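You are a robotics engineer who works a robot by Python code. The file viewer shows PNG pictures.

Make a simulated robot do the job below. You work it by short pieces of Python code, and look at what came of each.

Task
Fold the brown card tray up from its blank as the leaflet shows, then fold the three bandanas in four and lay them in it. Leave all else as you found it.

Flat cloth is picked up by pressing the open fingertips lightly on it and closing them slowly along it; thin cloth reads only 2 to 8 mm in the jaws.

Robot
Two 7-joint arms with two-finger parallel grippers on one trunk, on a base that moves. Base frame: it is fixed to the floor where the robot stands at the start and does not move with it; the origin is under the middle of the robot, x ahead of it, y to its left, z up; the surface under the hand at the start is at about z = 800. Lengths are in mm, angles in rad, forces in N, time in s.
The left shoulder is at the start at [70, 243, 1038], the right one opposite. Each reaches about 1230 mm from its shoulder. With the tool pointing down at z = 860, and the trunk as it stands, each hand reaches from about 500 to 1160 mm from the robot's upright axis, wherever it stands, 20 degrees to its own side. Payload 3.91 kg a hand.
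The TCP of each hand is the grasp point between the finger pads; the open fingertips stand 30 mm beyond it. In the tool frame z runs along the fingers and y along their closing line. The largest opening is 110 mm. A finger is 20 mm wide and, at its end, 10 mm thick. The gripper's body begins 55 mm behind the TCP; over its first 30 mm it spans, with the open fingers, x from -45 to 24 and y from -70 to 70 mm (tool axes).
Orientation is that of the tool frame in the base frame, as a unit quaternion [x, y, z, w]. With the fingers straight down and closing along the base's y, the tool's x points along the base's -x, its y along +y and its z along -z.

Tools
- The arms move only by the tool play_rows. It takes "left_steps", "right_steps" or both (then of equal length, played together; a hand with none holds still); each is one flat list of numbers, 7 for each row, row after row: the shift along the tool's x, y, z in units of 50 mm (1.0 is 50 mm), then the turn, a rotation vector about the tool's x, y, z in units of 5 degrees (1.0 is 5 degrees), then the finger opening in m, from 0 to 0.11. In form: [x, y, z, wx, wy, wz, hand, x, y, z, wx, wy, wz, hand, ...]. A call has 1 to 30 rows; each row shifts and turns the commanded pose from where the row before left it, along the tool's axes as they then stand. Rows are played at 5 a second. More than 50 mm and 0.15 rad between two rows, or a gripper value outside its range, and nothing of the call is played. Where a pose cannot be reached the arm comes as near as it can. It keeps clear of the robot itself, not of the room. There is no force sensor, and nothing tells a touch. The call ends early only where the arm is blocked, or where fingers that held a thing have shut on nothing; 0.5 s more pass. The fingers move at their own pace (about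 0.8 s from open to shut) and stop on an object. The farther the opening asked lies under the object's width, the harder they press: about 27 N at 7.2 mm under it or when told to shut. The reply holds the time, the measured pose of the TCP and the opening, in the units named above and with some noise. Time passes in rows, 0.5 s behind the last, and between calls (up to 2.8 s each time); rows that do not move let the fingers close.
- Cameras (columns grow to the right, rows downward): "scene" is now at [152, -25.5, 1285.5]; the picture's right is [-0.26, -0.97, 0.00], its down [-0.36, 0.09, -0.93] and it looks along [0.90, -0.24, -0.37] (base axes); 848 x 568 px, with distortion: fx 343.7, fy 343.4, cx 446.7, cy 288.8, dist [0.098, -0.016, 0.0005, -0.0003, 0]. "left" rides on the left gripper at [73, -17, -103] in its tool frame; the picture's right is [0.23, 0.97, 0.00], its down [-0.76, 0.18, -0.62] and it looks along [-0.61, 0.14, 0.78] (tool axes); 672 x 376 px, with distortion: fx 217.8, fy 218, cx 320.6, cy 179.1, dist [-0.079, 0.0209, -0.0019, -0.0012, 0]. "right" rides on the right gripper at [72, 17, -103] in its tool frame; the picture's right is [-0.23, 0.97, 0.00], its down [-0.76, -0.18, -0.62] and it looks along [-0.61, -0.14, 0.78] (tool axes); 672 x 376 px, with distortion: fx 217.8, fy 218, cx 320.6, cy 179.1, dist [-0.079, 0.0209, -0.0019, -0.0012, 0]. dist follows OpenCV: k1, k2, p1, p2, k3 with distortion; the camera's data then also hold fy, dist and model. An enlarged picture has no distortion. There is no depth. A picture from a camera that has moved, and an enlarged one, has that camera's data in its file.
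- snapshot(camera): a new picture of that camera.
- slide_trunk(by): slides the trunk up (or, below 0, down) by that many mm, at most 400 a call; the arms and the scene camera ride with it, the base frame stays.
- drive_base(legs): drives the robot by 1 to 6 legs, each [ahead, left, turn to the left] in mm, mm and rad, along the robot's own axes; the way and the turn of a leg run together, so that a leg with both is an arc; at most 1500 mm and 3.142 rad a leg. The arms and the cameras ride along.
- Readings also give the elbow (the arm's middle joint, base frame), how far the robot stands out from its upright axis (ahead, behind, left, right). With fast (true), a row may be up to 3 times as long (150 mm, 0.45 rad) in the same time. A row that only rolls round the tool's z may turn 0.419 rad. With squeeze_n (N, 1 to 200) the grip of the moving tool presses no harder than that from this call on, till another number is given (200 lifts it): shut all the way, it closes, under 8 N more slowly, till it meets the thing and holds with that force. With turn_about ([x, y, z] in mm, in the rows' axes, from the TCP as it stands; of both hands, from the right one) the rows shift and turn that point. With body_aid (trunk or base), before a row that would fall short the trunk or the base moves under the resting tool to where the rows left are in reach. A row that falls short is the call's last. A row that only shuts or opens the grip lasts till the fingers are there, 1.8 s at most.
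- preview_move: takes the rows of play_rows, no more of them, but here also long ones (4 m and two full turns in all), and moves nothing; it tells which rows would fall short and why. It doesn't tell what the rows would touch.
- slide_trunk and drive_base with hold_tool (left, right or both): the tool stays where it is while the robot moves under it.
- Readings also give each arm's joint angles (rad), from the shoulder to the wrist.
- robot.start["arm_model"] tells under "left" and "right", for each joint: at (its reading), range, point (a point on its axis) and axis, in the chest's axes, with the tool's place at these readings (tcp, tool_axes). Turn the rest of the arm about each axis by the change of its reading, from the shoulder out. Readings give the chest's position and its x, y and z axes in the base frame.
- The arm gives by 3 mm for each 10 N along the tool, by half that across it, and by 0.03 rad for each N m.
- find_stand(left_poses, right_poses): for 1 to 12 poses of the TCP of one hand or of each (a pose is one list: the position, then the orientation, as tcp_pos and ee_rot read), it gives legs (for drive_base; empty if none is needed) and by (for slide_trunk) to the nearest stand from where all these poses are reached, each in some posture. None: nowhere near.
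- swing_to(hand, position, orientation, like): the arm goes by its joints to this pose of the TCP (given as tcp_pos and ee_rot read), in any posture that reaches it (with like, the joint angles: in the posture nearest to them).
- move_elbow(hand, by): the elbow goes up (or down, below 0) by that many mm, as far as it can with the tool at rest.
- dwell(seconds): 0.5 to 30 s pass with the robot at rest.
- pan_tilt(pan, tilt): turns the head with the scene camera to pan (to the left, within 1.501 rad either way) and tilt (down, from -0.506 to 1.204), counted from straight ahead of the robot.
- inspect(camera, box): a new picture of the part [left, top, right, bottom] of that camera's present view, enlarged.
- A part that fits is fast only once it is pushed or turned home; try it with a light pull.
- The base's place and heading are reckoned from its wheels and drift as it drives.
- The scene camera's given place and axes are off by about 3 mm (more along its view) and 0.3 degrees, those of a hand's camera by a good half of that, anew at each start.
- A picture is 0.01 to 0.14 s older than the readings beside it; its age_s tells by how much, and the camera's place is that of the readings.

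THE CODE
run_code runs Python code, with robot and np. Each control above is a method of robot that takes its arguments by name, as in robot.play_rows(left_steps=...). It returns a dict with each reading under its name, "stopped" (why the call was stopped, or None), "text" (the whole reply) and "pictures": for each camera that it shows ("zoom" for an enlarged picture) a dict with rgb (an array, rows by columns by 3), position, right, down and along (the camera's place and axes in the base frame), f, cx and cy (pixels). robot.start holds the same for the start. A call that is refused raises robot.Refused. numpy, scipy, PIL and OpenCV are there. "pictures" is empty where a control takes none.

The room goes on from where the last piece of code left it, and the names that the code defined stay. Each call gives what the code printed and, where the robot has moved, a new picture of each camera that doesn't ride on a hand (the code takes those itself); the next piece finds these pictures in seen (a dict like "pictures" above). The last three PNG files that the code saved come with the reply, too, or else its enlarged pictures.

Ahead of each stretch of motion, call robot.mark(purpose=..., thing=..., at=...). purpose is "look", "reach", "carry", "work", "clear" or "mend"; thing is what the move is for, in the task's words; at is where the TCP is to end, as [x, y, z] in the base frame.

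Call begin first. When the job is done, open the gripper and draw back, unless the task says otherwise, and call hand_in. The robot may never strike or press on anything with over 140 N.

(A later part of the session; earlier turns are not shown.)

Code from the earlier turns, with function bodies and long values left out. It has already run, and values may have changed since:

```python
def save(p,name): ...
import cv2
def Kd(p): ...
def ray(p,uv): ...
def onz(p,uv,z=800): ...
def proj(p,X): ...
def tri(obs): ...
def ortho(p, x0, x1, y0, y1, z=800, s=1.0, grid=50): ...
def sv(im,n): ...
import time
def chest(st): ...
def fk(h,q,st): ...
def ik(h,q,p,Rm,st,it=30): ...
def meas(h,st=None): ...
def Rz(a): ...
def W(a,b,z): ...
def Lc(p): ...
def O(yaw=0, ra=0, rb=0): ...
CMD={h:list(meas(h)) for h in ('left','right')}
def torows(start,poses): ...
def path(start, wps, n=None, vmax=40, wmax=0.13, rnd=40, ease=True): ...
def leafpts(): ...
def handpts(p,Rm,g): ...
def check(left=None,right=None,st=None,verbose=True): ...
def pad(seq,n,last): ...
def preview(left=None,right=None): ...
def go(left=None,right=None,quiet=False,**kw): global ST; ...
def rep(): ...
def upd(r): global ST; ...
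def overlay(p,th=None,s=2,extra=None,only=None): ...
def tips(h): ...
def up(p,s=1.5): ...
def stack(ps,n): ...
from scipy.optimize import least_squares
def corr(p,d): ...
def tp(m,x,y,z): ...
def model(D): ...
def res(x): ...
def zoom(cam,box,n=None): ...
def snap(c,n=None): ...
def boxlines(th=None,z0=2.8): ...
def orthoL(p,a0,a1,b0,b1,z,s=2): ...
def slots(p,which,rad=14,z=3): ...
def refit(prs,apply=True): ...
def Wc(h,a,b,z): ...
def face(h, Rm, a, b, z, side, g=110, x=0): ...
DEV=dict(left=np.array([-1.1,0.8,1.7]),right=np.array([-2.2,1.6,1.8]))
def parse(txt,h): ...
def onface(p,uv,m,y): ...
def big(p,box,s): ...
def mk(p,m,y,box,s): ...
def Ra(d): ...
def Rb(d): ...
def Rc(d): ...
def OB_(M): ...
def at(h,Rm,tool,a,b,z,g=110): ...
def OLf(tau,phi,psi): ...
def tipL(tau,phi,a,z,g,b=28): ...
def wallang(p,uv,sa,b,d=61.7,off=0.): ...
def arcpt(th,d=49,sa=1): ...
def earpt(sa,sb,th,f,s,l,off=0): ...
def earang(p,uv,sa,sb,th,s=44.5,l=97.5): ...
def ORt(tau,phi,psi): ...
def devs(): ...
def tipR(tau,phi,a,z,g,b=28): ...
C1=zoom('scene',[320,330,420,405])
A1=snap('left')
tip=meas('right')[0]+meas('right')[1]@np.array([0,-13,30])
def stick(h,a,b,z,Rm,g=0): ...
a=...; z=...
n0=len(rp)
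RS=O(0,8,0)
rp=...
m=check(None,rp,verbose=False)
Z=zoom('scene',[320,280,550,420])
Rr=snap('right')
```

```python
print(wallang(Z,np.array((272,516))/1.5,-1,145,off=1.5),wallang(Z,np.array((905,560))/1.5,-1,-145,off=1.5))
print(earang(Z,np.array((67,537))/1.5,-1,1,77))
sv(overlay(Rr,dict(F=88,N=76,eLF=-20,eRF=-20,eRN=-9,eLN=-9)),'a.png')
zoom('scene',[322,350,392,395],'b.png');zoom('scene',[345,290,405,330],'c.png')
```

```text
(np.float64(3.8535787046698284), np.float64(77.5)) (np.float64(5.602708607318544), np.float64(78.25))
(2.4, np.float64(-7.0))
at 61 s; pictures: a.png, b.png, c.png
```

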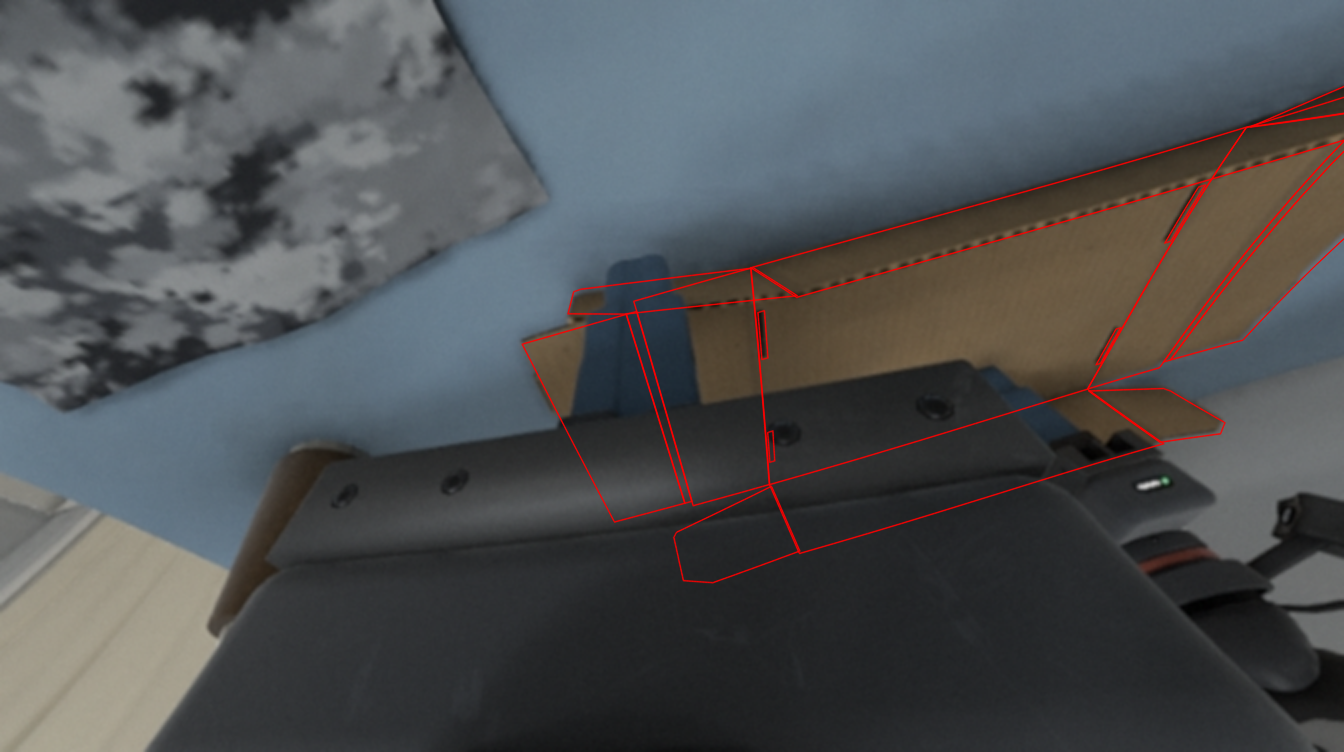

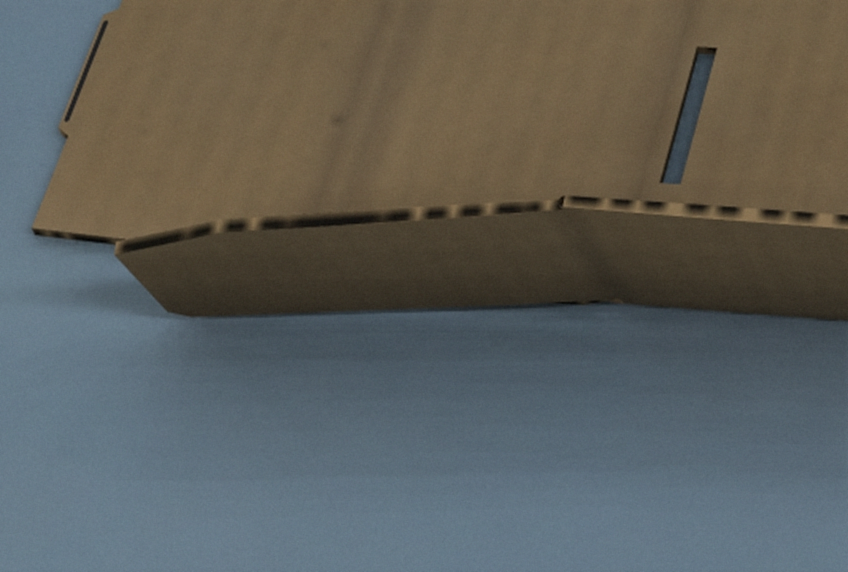

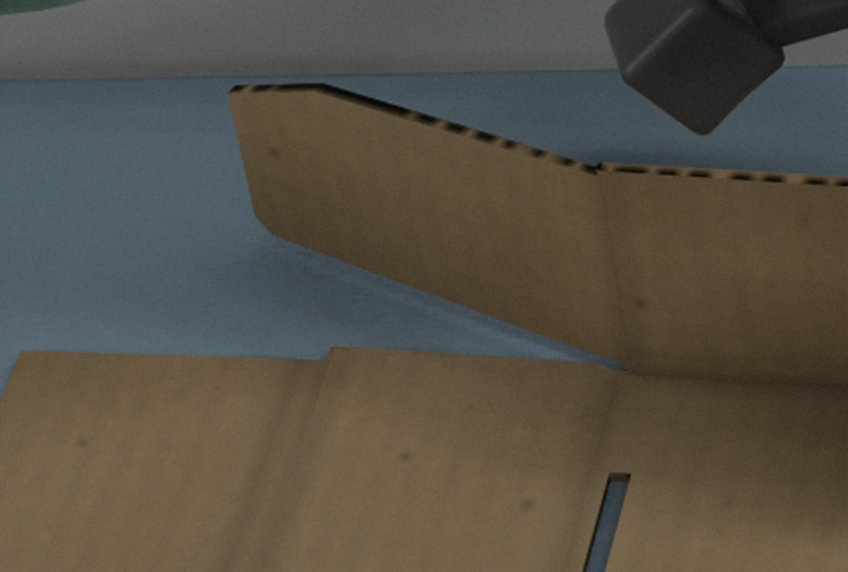

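```python
def handpts(p,Rm,g):
    g=g*1000;L=[]
    for s in(-1,1):
        for z in (30,15,0,-20,-40,-55):
            for x in(-10,10):
                for y in (g/2,g/2+(10 if z>0 else 15)):L.append((x,s*y,z))
    hw=max(65,g/2+15)
    for x in(-45,-10,24):
        for y in np.linspace(-hw,hw,10):
            for z in(-55,-80,-110):L.append((x,y,z))
    for x in(55,95):
        for y in(-40,0,40):
            for z in(-90,-135):L.append((x,y,z))
    for y in(-28,0,28):
        for z in(-80,-110,-140):L.append((-62,y,z))
    for z in(-130,-160,-190,-220,-245):
        for a in np.linspace(0,6.28,12,endpoint=False):L.append((52*np.cos(a),52*np.sin(a),z))
    return np.array(L)@Rm.T+p
def earstick(sa,sb,f,ah,l=62,cl=0):
    f=np.radians(f);d=np.array([-sa*np.sin(f),sb*np.cos(f)]);n=np.array([sa*np.cos(f),sb*np.sin(f)])
    r_=10*(abs(n[0])+abs(n[1]));return np.array([sa*ah,sb*144])+l*d+(1.5+r_+cl)*n
DEV['right']=np.array([-2.4,0.9,1.6])
RS=O(0,12,0)
rp=[stick('right',-147,-207,58,O(0,9,0)),stick('right',-141,-206,45,O(0,10,0))]
for f,ah in((0,112),(22,108),(46,108),(72,110),(98,112),(122,114),(141,115),(152,115),(153,115)): rp.append(stick('right',*earstick(-1,-1,f,ah),42,RS))
n0=len(rp)
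for f,z in((138,44),(112,52),(88,66)): rp.append(stick('right',*earstick(-1,-1,f,113),z,RS))
rp+=path(rp[-1],[stick('right',-20,-185,92,RS),stick('right',158,-196,76,RS)],rnd=20,vmax=45)
m=check(None,rp);assert min(m['wall'],m['hands'],m['leafR'])>15
robot.mark(purpose='work',thing='near right ear of the brown card tray',at=rp[n0-1][0].tolist())
r=go(None,rp[:n0]);E1=snap('right');E2=snap('left')
robot.mark(purpose='reach',thing='far right ear of the brown card tray',at=rp[-1][0].tolist())
r=go(None,rp[n0:])
Z=zoom('scene',[430,290,560,400],'a.png');Rr=snap('right');stack([E1,Rr],'b.png')
```

```text
21 rows {'wall': 40, 'leafL': 127, 'leafR': 83, 'hands': 52, 'arms': 117, 'err': 0}
  left q [1.23, 0.42, -1.76, 1.33, 1.35, -1.2, -0.68] elbow [ 841.3  332.3 1209.9]
  right q [1.39, 0.58, -1.87, 1.32, -1.46, 1.0, -2.36] elbow [ 544.4 -553.6 1293. ]
left loc [75.3 28.4 31.6] dev [ 0.6 -0.3  7.5] rot [ 0.3  0.4 -0. ] gap 57.3 q [1.25, 0.43, -1.76, 1.37, 1.35, -1.22, -0.65] elb [841.0, 341.0, 1219.0]
right loc [ -72.9 -101.8   71.1] dev [-1.7  0.9  1.4] rot [-0.2 -0.1  0.1] gap 0.0 q [1.37, 0.61, -1.96, 1.86, -1.87, 0.94, -1.72] elb [524.0, -565.0, 1281.0]
t 63.4 chest [200.1, 87.7, 1386.1]
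left loc [75.3 28.4 31.6] dev [ 0.6 -0.3  7.5] rot [ 0.3  0.4 -0. ] gap 57.3 q [1.25, 0.43, -1.76, 1.38, 1.35, -1.22, -0.65] elb [841.0, 341.0, 1219.0]
right loc [ 157.8 -202.6  105.5] dev [-2.6  0.6  1.8] rot [-0.1  0.   0.1] gap 0.0 q [1.4, 0.6, -1.85, 1.37, -1.49, 1.01, -2.32] elb [533.0, -561.0, 1297.0]
t 66.0 chest [200.9, 87.0, 1385.4]
[(376, 672, 3), (376, 672, 3)]
at 66 s; pictures: scene, a.png, b.png
```

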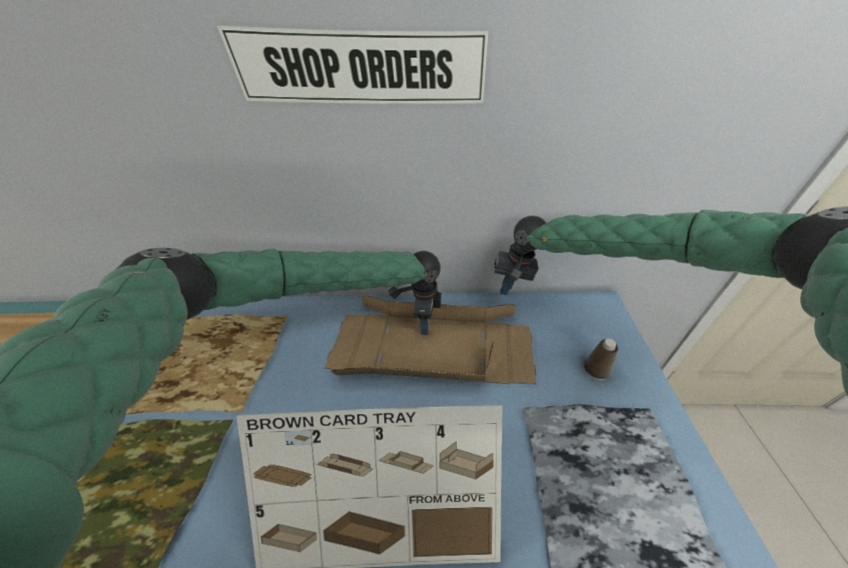

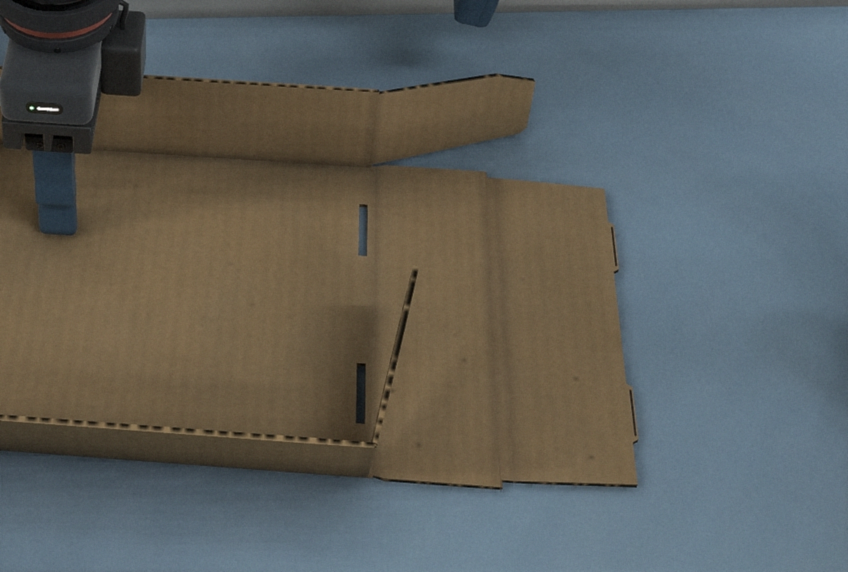

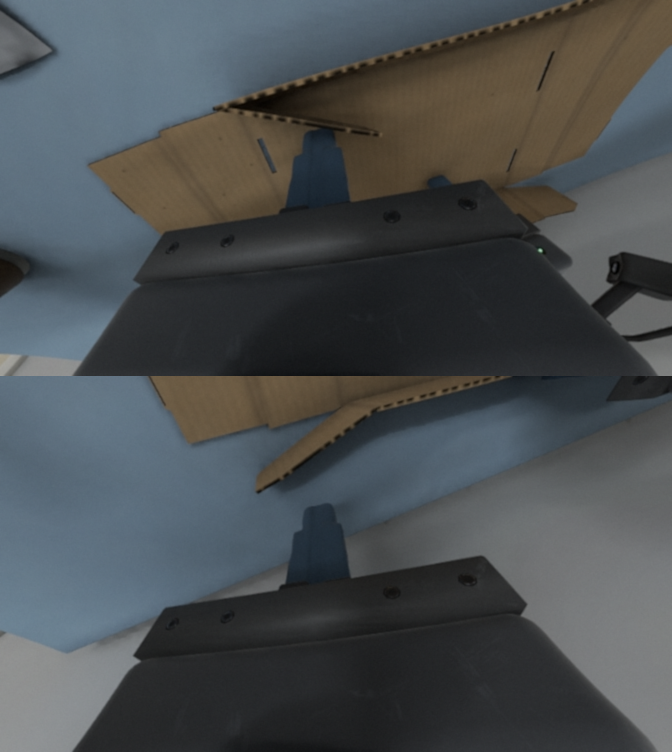

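```python
def fit2(p,obs,sa,sb,x0=(80,80)):
    def f(x): return np.concatenate([proj(p,W(*earpt(sa,sb,x[0],x[1],s,l,1.5)))[0]-uv for (s,l),uv in obs])
    s=least_squares(f,x0);return s.x,np.abs(s.fun).max()
print('max',fit2(E1,[((44.5,97.5),(381,134)),((60,0),(216,108))],-1,-1,(80,150)))
print('rest',fit2(Z,[((44.5,97.5),(415,270)),((60,0),(375,443))],-1,-1))
rp=[stick('right',155,-198,58,RS),stick('right',147,-202,44,RS)]
for f,ah in((-8,105),(15,104),(42,103),(70,104),(97,105),(122,106),(142,107),(156,107),(158,107)): rp.append(stick('right',*earstick(1,-1,f,ah),40,RS))
n0=len(rp)
for f,z in((142,42),(116,50),(92,64)): rp.append(stick('right',*earstick(1,-1,f,106),z,RS))
rp+=[stick('right',38,-160,86,RS),stick('right',28,-140,102,O(0,9,0),10)]
m=check(None,rp);assert min(m['wall'],m['hands'],m['leafR'])>15
robot.mark(purpose='work',thing='far right ear of the brown card tray',at=rp[n0-1][0].tolist())
r=go(None,rp)
Z=zoom('scene',[430,290,560,400],'a.png');Rr=snap('right','b.png')
```

```text
max (array([ 72.8, 154.2]), np.float64(2.677707164907872))
rest (array([73.2, 79. ]), np.float64(4.496857743715452))
16 rows {'wall': 43, 'leafL': 127, 'leafR': 239, 'hands': 14, 'arms': 57, 'err': 0}
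  left q [1.23, 0.42, -1.76, 1.34, 1.35, -1.2, -0.67] elbow [ 843.5  333.5 1209. ]
  right q [1.45, 0.62, -1.92, 1.69, -1.66, 1.02, -1.97] elbow [ 531.  -573.1 1319.9]
Traceback (most recent call last):
  File "code46", line 12, in <module>
    m=check(None,rp);assert min(m['wall'],m['hands'],m['leafR'])>15
                            ^^^^^^^^^^^^^^^^^^^^^^^^^^^^^^^^^^^^^^^
AssertionError
at 66 s; pictures: none, as the robot has not moved
```

```python
rp=[stick('right',155,-198,58,RS),stick('right',147,-202,44,RS)]
for f,ah,t in((-8,105,12),(15,104,12),(42,103,13),(70,104,15),(97,105,17),(122,106,19),(142,107,20),(156,107,20),(158,107,20)): rp.append(stick('right',*earstick(1,-1,f,ah),41,O(0,t,0)))
n0=len(rp)
for f,z,t in((142,43,20),(116,50,18),(92,64,15)): rp.append(stick('right',*earstick(1,-1,f,106),z,O(0,t,0)))
rp+=[stick('right',40,-163,86,O(0,13,0)),stick('right',36,-160,100,RS)]
m=check(None,rp);assert min(m['wall'],m['hands'],m['leafR'])>15
robot.mark(purpose='work',thing='far right ear of the brown card tray',at=rp[n0-1][0].tolist())
r=go(None,rp)
Z=zoom('scene',[320,280,550,420],'a.png');Rr=snap('right','b.png')
```

```text
16 rows {'wall': 43, 'leafL': 127, 'leafR': 247, 'hands': 28, 'arms': 84, 'err': 0}
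  left q [1.23, 0.42, -1.76, 1.34, 1.35, -1.2, -0.67] elbow [ 843.5  333.5 1209. ]
  right q [1.44, 0.67, -1.91, 1.68, -1.63, 0.98, -2.04] elbow [ 511.4 -588.  1314.9]
left loc [74.9 28.2 31.6] dev [ 0.3 -0.5  7.5] rot [ 0.3  0.5 -0. ] gap 57.3 q [1.25, 0.43, -1.76, 1.37, 1.35, -1.22, -0.65] elb [841.0, 341.0, 1219.0]
right loc [  36.7 -166.7  129.7] dev [-1.7  0.5  2. ] rot [ 0.2  0.1 -0.1] gap 0.0 q [1.45, 0.68, -1.91, 1.71, -1.64, 0.98, -2.02] elb [503.0, -590.0, 1322.0]
t 70.1 chest [200.1, 87.3, 1386.3]
at 70 s; pictures: scene, a.png, b.png
```

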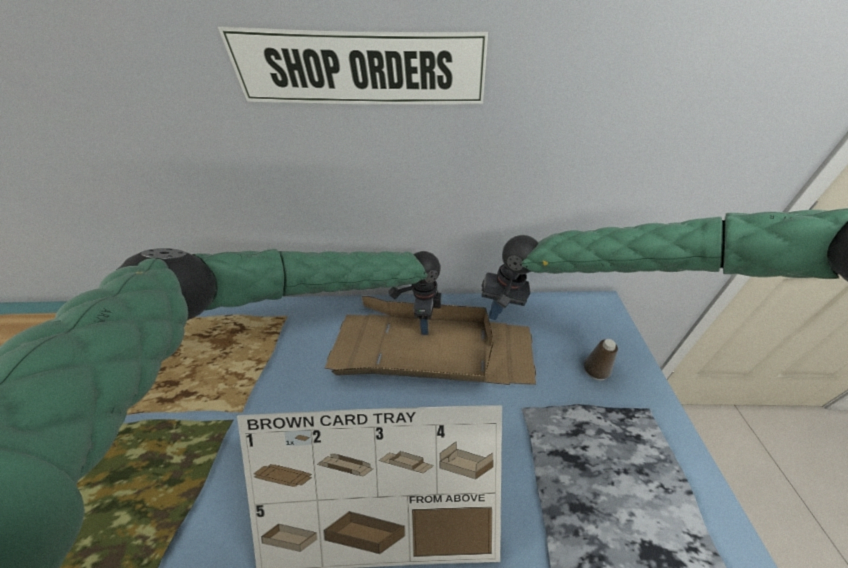

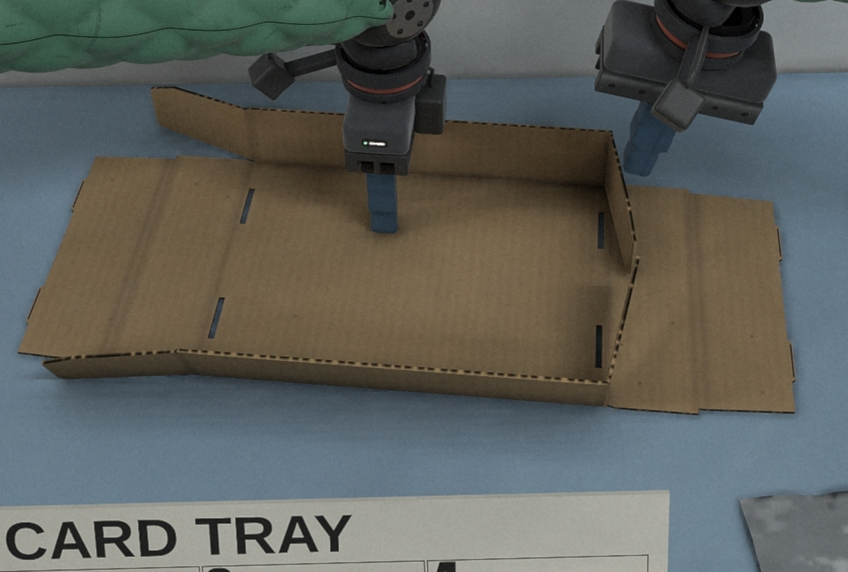

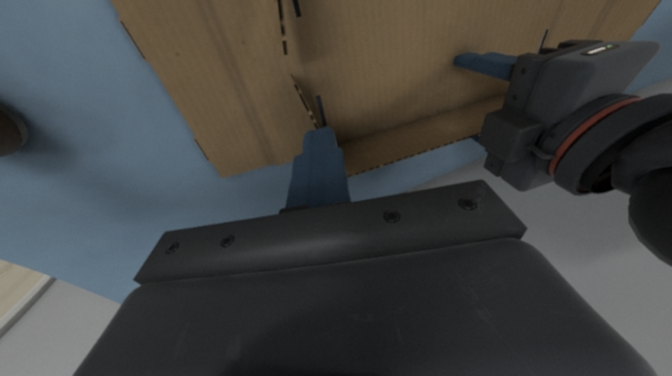

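```python
DEV['left']=np.array([-1.1,0.6,1.8])
LS=O(0,-10,-14)
lp=[tipL(0,0,107,4,64),tipL(0,0,117,26,80)]
lp+=path(lp[-1],[tipL(-3,0,122,84,80,b=32),stick('left',110,110,92,O(-42,-5,-9),36),stick('left',152,196,76,LS,0)],rnd=18,vmax=42,wmax=0.14)
n=len(lp)
rp=[tuple(CMD['right'])]*4+path(CMD['right'],[stick('right',8,-75,98,O(0,3,0),50),stick('right',0,-60,60,O(0),60),stick('right',0,-60,8,O(0),60)],n=n-6,rnd=22)+[stick('right',0,-60,0,O(0),60),stick('right',0,-60,-4.5,O(0),60)]
m=check(lp,rp);preview(lp,rp);assert min(m['wall'],m['hands'],m['leafR'],m['leafL'])>15
robot.mark(purpose='reach',thing='far left ear of the brown card tray',at=lp[-1][0].tolist())
r=go(lp,rp)
Z=zoom('scene',[320,280,550,420]);refit(slots(Z,[(1,1),(-1,1),(1,-1),(-1,-1)]))
TH=dict(F=82,N=74,eLF=-20,eLN=-7,eRF=80,eRN=79)
sv(overlay(Z,TH,s=1.5),'a.png');sv(overlay(snap('left'),TH),'b.png')
```

```text
17 rows {'wall': 25, 'leafL': 130, 'leafR': 198, 'hands': 48, 'arms': 98, 'err': 0}
  left q [1.18, 0.68, -1.53, 1.38, 1.3, -1.02, 0.64] elbow [ 817.2  474.  1219.5]
  right q [1.37, 0.39, -2.01, 1.54, -1.77, 1.05, -1.81] elbow [ 606.9 -478.  1266.7]
every row is in reach
left loc [143.6 201.3 105.4] dev [-2.3  0.7  2.5] rot [-0.2  0.1  0.2] gap 0.0 q [1.19, 0.7, -1.52, 1.41, 1.29, -1.02, 0.66] elb [812.0, 483.0, 1224.0]
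right loc [  0.4 -57.9  33. ] dev [-2.   3.   9.1] rot [ 0.   0.  -0.1] gap 60.5 q [1.38, 0.4, -2.0, 1.57, -1.78, 1.07, -1.79] elb [601.0, -483.0, 1274.0]
t 74.0 chest [199.4, 90.7, 1386.2]
slot 1 1 [ 52.5 140.8 159.   35.7]
slot -1 1 [-55.2 141.2 171.1  36. ]
slot 1 -1 [  51.4 -141.9  160.1   36. ]
slot -1 -1 [ -56.4 -141.3  166.8   36. ]
shift [-1.9 -0.3] turn -0.23 res 0.1
BF [911.6 -95.9 800. ] -22.83
at 74 s; pictures: scene, a.png, b.png
```

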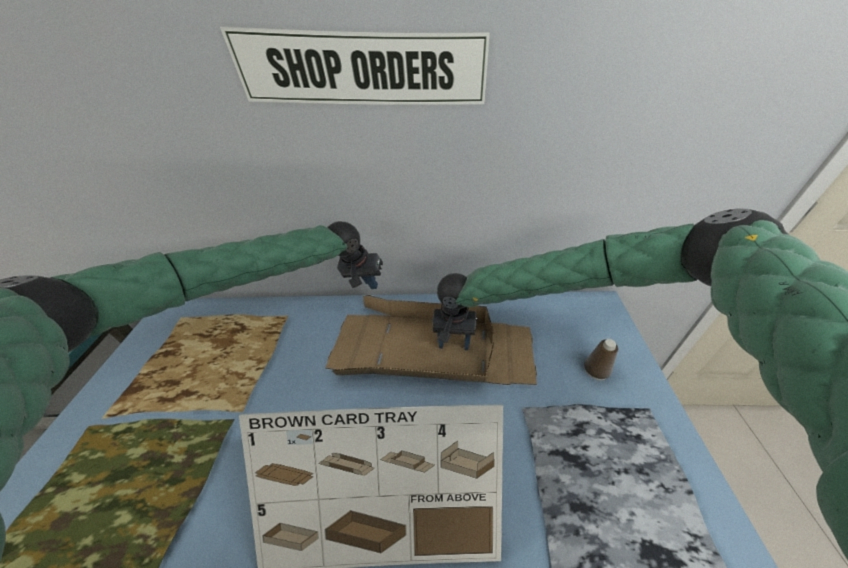

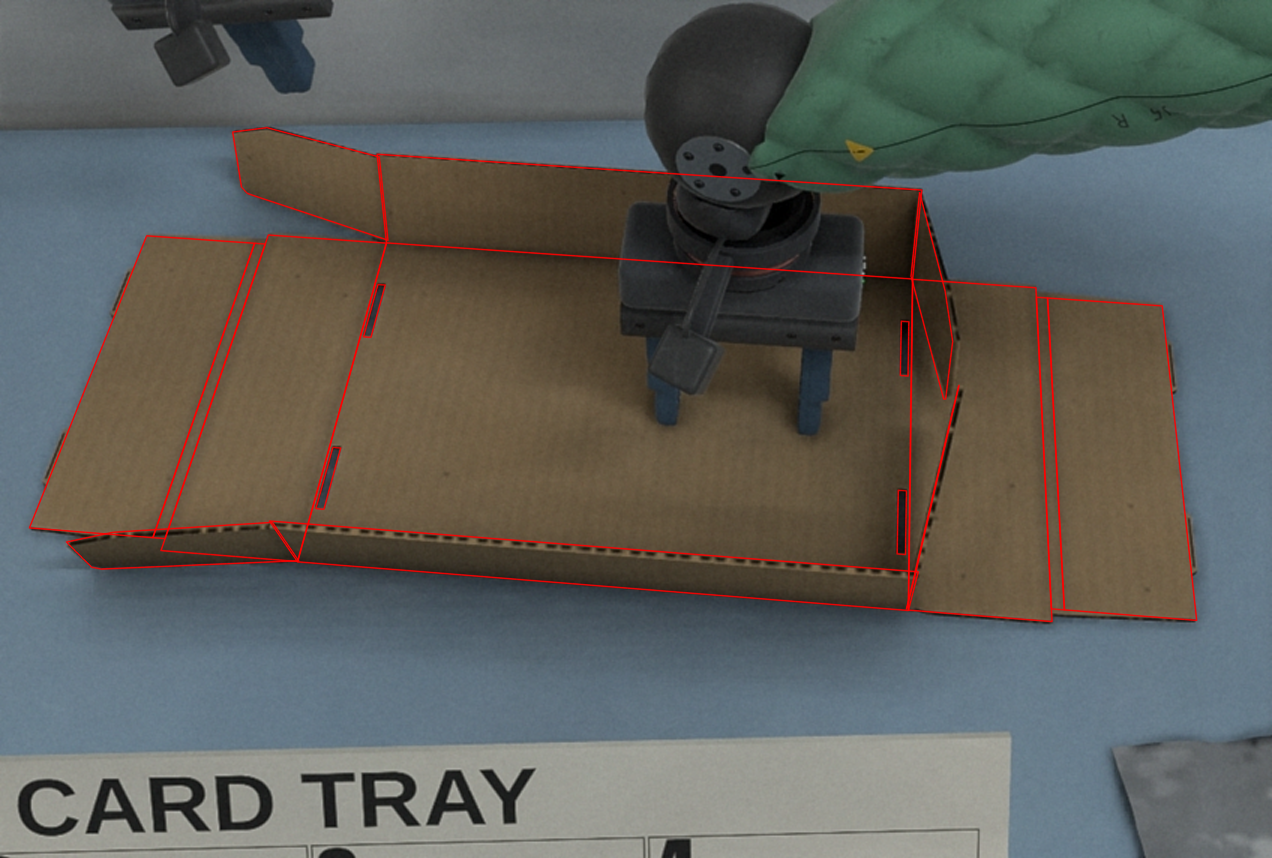

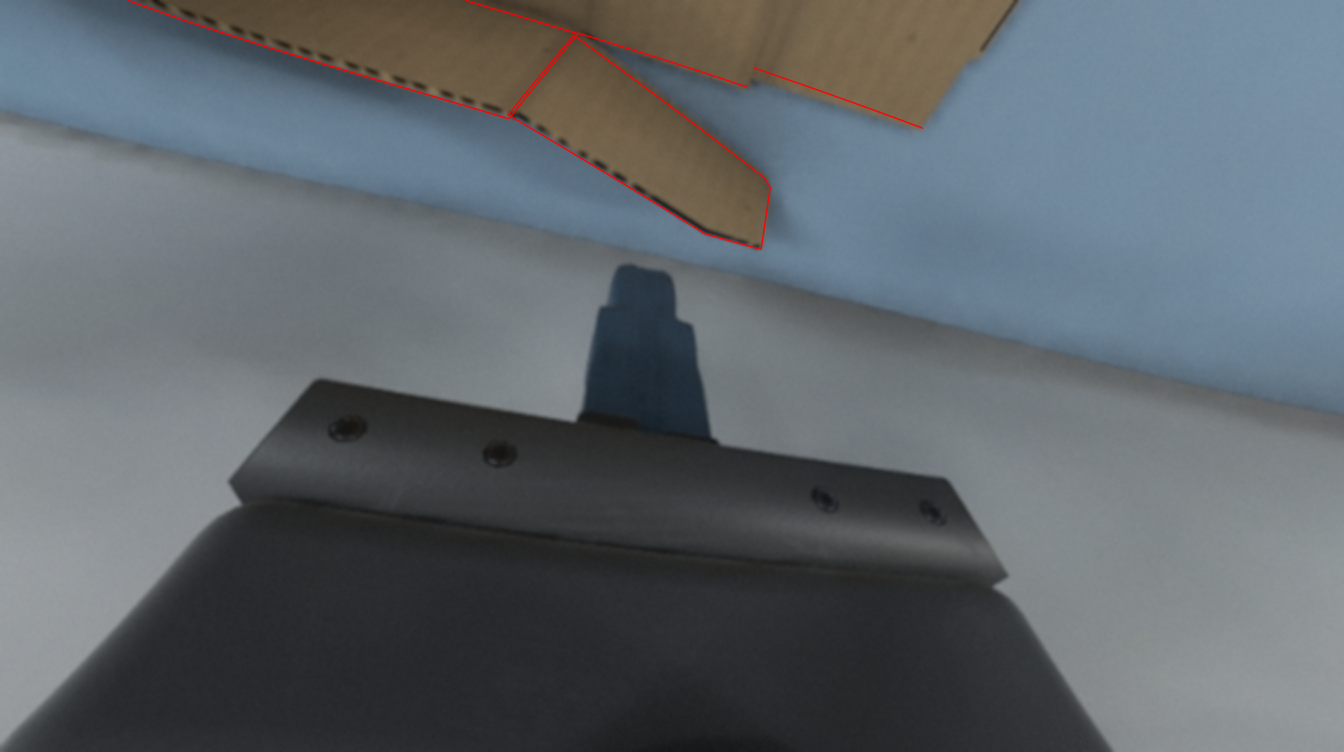

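```python
DEV['left']=np.array([-1.7,0.7,2.1])
def LSo(t,p): return O(0,-t,-p)
lp=[stick('left',154,197,58,LSo(10,14)),stick('left',151,199,42,LSo(10,13))]
for f,ah,t,p in((-10,110,10,11),(14,106,11,8),(42,104,12,4),(70,105,13,0),(97,107,15,0),(122,109,17,0),(143,111,18,0),(157,111,18,0),(160,111,18,0)): lp.append(stick('left',*earstick(1,1,f,ah),42,LSo(t,p)))
for f,z,t in((142,44,18),(116,52,16),(90,66,14)): lp.append(stick('left',*earstick(1,1,f,109),z,LSo(t,0)))
n1=len(lp)
lp+=path(lp[-1],[stick('left',20,183,88,LSo(12,0)),stick('left',-146,207,80,LSo(10,0)),stick('left',-148,207,46,LSo(10,0))],rnd=16,vmax=45)
n2=len(lp)
for f,ah,t in((0,115,10),(22,110,11),(46,110,12),(72,112,13),(98,114,15),(122,117,17),(142,119,18),(155,119,18),(157,119,18)): lp.append(stick('left',*earstick(-1,1,f,ah),44,LSo(t,0)))
for f,z,t in((140,46,18),(114,54,16),(88,70,13)): lp.append(stick('left',*earstick(-1,1,f,116),z,LSo(t,0)))
n3=len(lp)
def OE(sb,tau,phi,psi,t0=3): return OB_(Ra(-sb*tau)@Rb(-phi)@Rc(-sb*psi)@Ra(-sb*t0))
ce=(-10,40,29)
lp+=path(lp[-1],[stick('left',-28,205,82,LSo(9,0),10),at('left',OE(1,0,0,5),ce,10,286,45,70),at('left',OE(1,0,0,5),ce,10,286,16,80)],rnd=18,vmax=40)
m=check(lp,None);preview(lp[:30],None);assert min(m['wall'],m['hands'],m['leafR'],m['leafL'])>15
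print([ (Lc(p+Rm@np.array([0,-g*500-10,30])).round().tolist(),round(g*1000)) for p,Rm,g in lp[n3:]])
robot.mark(purpose='work',thing='left ears of the brown card tray',at=lp[n3-4][0].tolist())
r=go(lp[:n1],None,quiet=True);r=go(lp[n1:n3],None,quiet=True)
robot.mark(purpose='reach',thing='left end wall of the brown card tray',at=lp[-1][0].tolist())
r=go(lp[n3:],None)
Z=zoom('scene',[320,280,550,420]);refit(slots(Z,[(1,1),(-1,1),(1,-1),(-1,-1)]))
TH=dict(F=82,N=74,eLF=80,eLN=80,eRF=78,eRN=79)
sv(overlay(Z,TH,s=1.5),'a.png');sv(overlay(snap('left'),TH),'b.png')
```

```text
39 rows {'wall': 23, 'leafL': 91, 'leafR': 196, 'hands': 50, 'arms': 118, 'err': 0}
  left q [1.14, 0.82, -1.63, 1.59, 1.3, -1.18, 0.64] elbow [ 785.5  548.6 1220.2]
  right q [1.36, 0.39, -2.0, 1.53, -1.77, 1.06, -1.82] elbow [ 604.2 -476.6 1265.3]
every row is in reach
[([-45.0, 160.0, 74.0], 3), ([-30.0, 184.0, 80.0], 9), ([-17.0, 194.0, 68.0], 34), ([-8.0, 199.0, 48.0], 66), ([-6.0, 198.0, 28.0], 76), ([-6.0, 197.0, 18.0], 80)]
left loc [ -3.4 249.   47.1] dev [-1.8  1.1  2.1] rot [-0.  -0.3  0. ] gap 79.7 q [1.15, 0.84, -1.62, 1.62, 1.29, -1.18, 0.65] elb [779.0, 556.0, 1225.0]
right loc [  2.6 -57.6  33. ] dev [-1.9  3.   9.1] rot [-0.   0.1 -0. ] gap 60.5 q [1.38, 0.4, -2.0, 1.57, -1.78, 1.07, -1.79] elb [601.0, -483.0, 1274.0]
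t 83.3 chest [198.9, 91.4, 1385.6]
slot 1 1 [ 54.4 141.3 163.1  35.3]
slot -1 1 [-53.7 141.3 164.4  36. ]
slot 1 -1 [  54.5 -141.2  165.7   35.7]
slot -1 -1 [ -53.7 -141.1  168.1   36. ]
shift [0.4 0.1] turn 0.01 res 0.3
BF [912. -96. 800.] -22.82
at 83 s; pictures: scene, a.png, b.png
```

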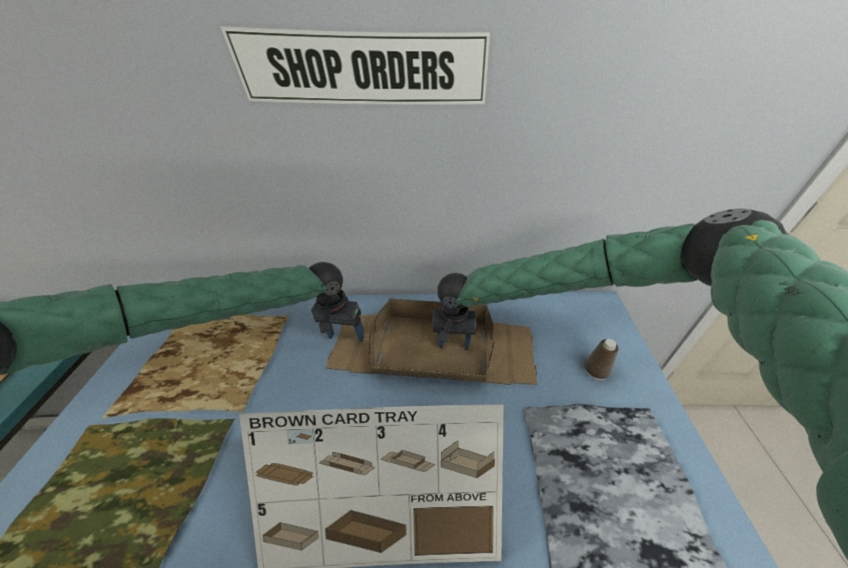

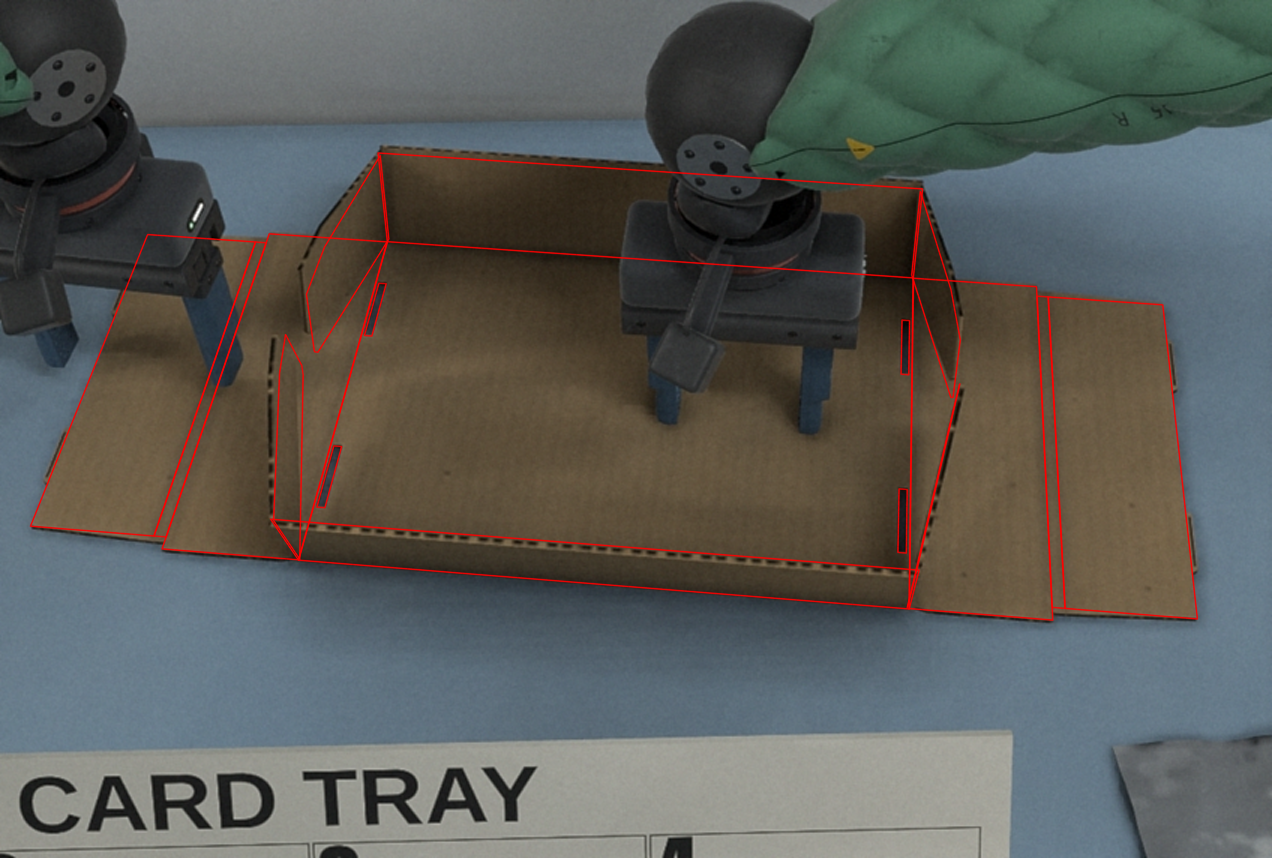

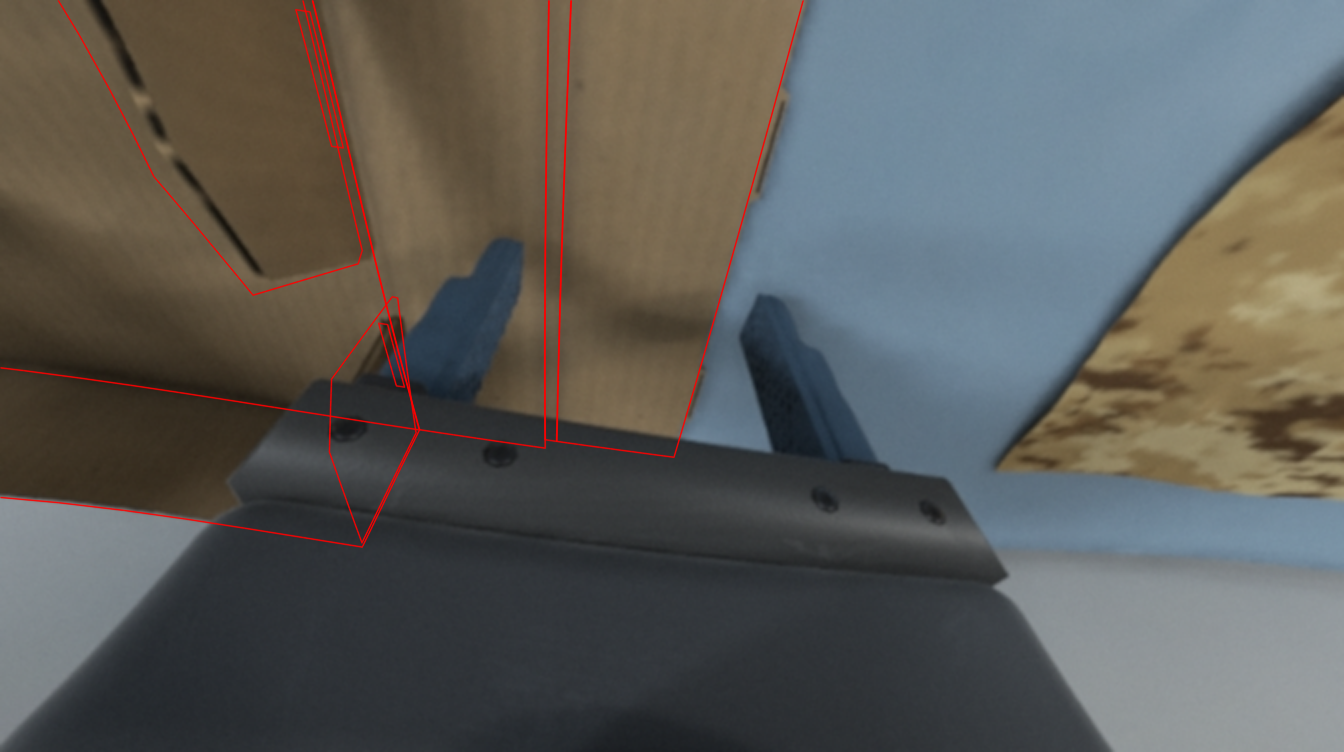

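```python
from scipy.optimize import minimize
LEN=np.array([63.6,6.4,60.7]);KS=np.array([530.,495,495]);TY=np.radians(40);HARD=0.15
def chain(q):
    o=np.array([0,1.5]);t=0;out=[]
    for l,dq in zip(LEN,q):
        t+=dq;d=np.array([np.cos(t),np.sin(t)]);out.append((o,d,np.array([-d[1],d[0]]),l));o=o+d*l
    return out
def hboxes(H):
    s,z,tau,g=H;t=np.radians(tau);ew=np.array([np.sin(t),np.cos(t)]);ey=np.array([-np.cos(t),np.sin(t)]);T=np.array([s,z])
    B=[(T,ey,ew,*b) for b in((-10,0,0,30),(-15,0,30,85),(g,g+10,0,30),(g,g+15,30,85),(g/2-65,g/2+65,80,140))]
    return B
def corners(b):
    T,e1,e2,a0,a1,c0,c1=b;return np.array([T+e1*x+e2*y for x,y in((a0,c0),(a1,c0),(a1,c1),(a0,c1))])
def pen(P,b):
    T,e1,e2,a0,a1,c0,c1=b;x=(P-T)@e1;y=(P-T)@e2
    D=np.stack([x-a0,a1-x,y-c0,c1-y]);k=D.argmin(0);return np.maximum(D.min(0),0),np.where(k<2,y,x)
def contacts(q,HB_):
    PB=[(o,d,n,0,l,-1.5,1.5) for o,d,n,l in chain(q)];PC=np.vstack([corners(b) for b in PB]);HC=np.vstack([corners(b) for b in HB_])
    r_=[pen(PC,b) for b in HB_]+[pen(HC,b) for b in PB]
    return np.concatenate([x[0] for x in r_]),np.concatenate([x[1] for x in r_]),PC
def simulate(keys,q=None,qp=None,mu=0.3,stop=400,step=0.8,rec=None):
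    q=np.zeros(3) if q is None else np.array(q,float);qp=np.zeros(3) if qp is None else np.array(qp,float);out=[];KC=30.
    p0,t0,_=contacts(q,hboxes(keys[0]));keys=np.array(keys,float)
    for A,B in zip(keys[:-1],keys[1:]):
        n=int(max(np.abs((B-A)*[1,1,1.6,1]).max()/step,1))+1;Fm=0
        for i in range(1,n+1):
            H=A+(B-A)*i/n;hb=hboxes(H);N=KC*p0;q0=q.copy()
            def E(x):
                qq=q0+x/100;p,t,PC=contacts(qq,hb)
                e=.5*(KS*(qq-qp)**2).sum()+.5*KC*(p**2).sum()+(mu*N*np.sqrt(np.minimum((t-t0)**2,4)+.004)).sum()
                e+=.5*KC*(np.minimum(PC[2:,1],0)**2).sum()+.5*stop*max(qq[0]-np.radians(84),0)**2+2.*(x**2).sum()*0.02
                return e
            x=minimize(E,np.zeros(3),method='BFGS',options=dict(maxiter=25,gtol=1e-2)).x;q=q0+x/100
            p0,t0,PC=contacts(q,hb);Fm=max(Fm,KC*p0.sum())
            el=q-qp;lim=TY+HARD*np.abs(qp);qp=qp+np.sign(el)*np.maximum(np.abs(el)-lim,0)/(1+HARD)
        out.append((B,q.copy(),Fm))
    return out,q,qp
def draw(out,n,cols=6):
    ims=[]
    for H,q,F in out:
        im=np.full((330,330,3),255,np.uint8);f=lambda P:np.round(np.c_[(P[:,0]+90)*1.1,320-P[:,1]*1.1]*8).astype(np.int32)
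        cv2.polylines(im,[f(np.array([[-90,0],[210,0.]]))],False,(0,0,0),1,cv2.LINE_AA,3)
        cv2.fillPoly(im,[f(np.array([[-4.7,3],[-1.7,3],[-1.7,62],[-4.7,62.]]))],(0,160,0),cv2.LINE_AA,3)
        for b in hboxes(H): cv2.fillPoly(im,[f(corners(b))],(70,110,200),cv2.LINE_AA,3)
        for o,d,nn,l in chain(q): cv2.fillPoly(im,[f(corners((o,d,nn,0,l,-1.5,1.5)))],(170,90,20),cv2.LINE_AA,3)
        cv2.putText(im,'%s F%.0f'%(np.degrees(q).round().astype(int).tolist(),F),(2,14),0,.45,(0,0,0),1);cv2.putText(im,str(np.round(H).astype(int).tolist()),(2,30),0,.45,(0,0,200),1);ims.append(im)
    while len(ims)%cols: ims.append(np.full((330,330,3),255,np.uint8))
    sv(np.vstack([np.hstack(ims[i:i+cols]) for i in range(0,len(ims),cols)]),n)
t_=time.time()
q0=np.radians([5,2.3,2.3]);e=chain(q0)[2];end=e[0]+e[1]*e[3]-e[2]*1.5;print(end)
K4=[(end[0]-1.5,end[1]-7,11,80),(124,13,20,80),(113,17,29,80),(95,22,36,84),(72,30,42,90),(50,38,45,96),(30,48,45,100),(14,53,45,100),(1.5,55,45,100),(25,50,45,100),(60,36,45,100),(110,20,45,100)]
out,q,qp=simulate(K4,q0);draw(out,'a.png',4);print(np.degrees(q),np.degrees(qp),time.time()-t_)
```

```text
[129.8  16.5]
[43.3  0.   0. ] [43.2  0.   0. ] 2.5728113651275635
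at 83 s; pictures: a.png
```

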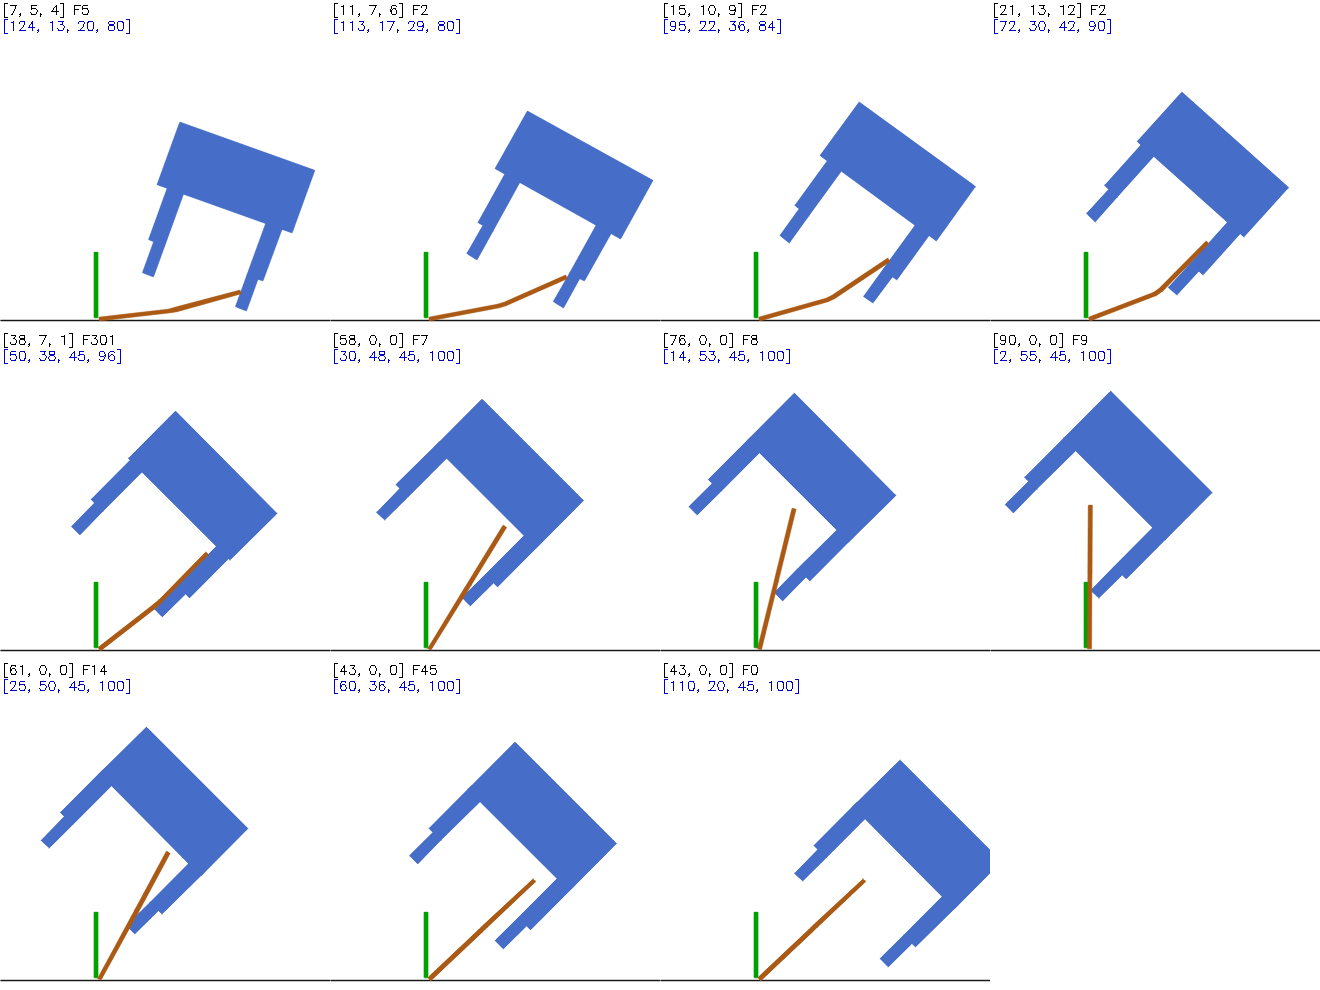

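```python
def hboxes(H):
    s,z,tau,g=H;t=np.radians(tau);ew=np.array([np.sin(t),np.cos(t)]);ey=np.array([-np.cos(t),np.sin(t)]);T=np.array([s,z])
    return [(T,ey,ew,*b) for b in((-10,0,0,85),(-15,-6,30,85),(g,g+10,0,85),(g+6,g+15,30,85),(g/2-65,g/2+65,80,140))]
def lead(s,z,tau,g):  # key from the leading tip's inner edge
    t=np.radians(tau);return (s+g*np.cos(t),z-g*np.sin(t),tau,g)
K5=[lead(118,66,38,30),lead(92,74,40,34),lead(66,86,43,40),lead(38,96,45,48),lead(10,100,46,56),lead(-15,100,46,60),lead(-35,94,44,58),(1.5,53,34,57),(1.5,52,21,57),(1.5,47,9,53),(1.5,38,2,45),(1.5,28,0,33),(1.5,21,0,20),(1.5,19,0,9.6)]
for a0,st in((40,400),(30,400),(45,20000)):
    out,q,qp=simulate(K5,np.radians([a0,0,0]),np.radians([a0,0,0]),stop=st)
    print([(np.degrees(o[1]).round().astype(int).tolist(),round(o[2])) for o in out])
    if a0==40: draw(out,'a.png',5)
```

```text
[([43, 2, 2], 0), ([54, 6, 5], 1), ([66, 11, 10], 2), ([77, 17, 14], 3), ([85, 22, 19], 4), ([94, 26, 22], 5), ([97, 32, 28], 7), ([98, 42, 36], 8), ([90, 66, 40], 9), ([90, 78, 50], 16), ([90, 86, 62], 21), ([90, 94, 72], 19), ([90, 98, 81], 20)]
[([30, 0, 0], 0), ([33, 2, 1], 0), ([39, 4, 3], 1), ([50, 4, 2], 3), ([65, 0, 0], 158), ([84, 0, 0], 8), ([90, 0, 0], 9), ([90, 0, 0], 9), ([90, 7, 7], 25), ([89, 20, 19], 25), ([90, 20, 33], 450), ([90, 29, 32], 13), ([90, 30, 33], 11)]
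[([45, 0, 0], 0), ([55, 4, 4], 1), ([67, 10, 8], 2), ([79, 15, 13], 3), ([84, 23, 20], 4), ([85, 35, 30], 6), ([89, 39, 35], 37), ([89, 51, 38], 38), ([87, 46, 32], 44), ([89, 53, 39], 86), ([89, 66, 43], 53), ([89, 81, 50], 64), ([89, 93, 61], 79)]
at 83 s; pictures: a.png
```

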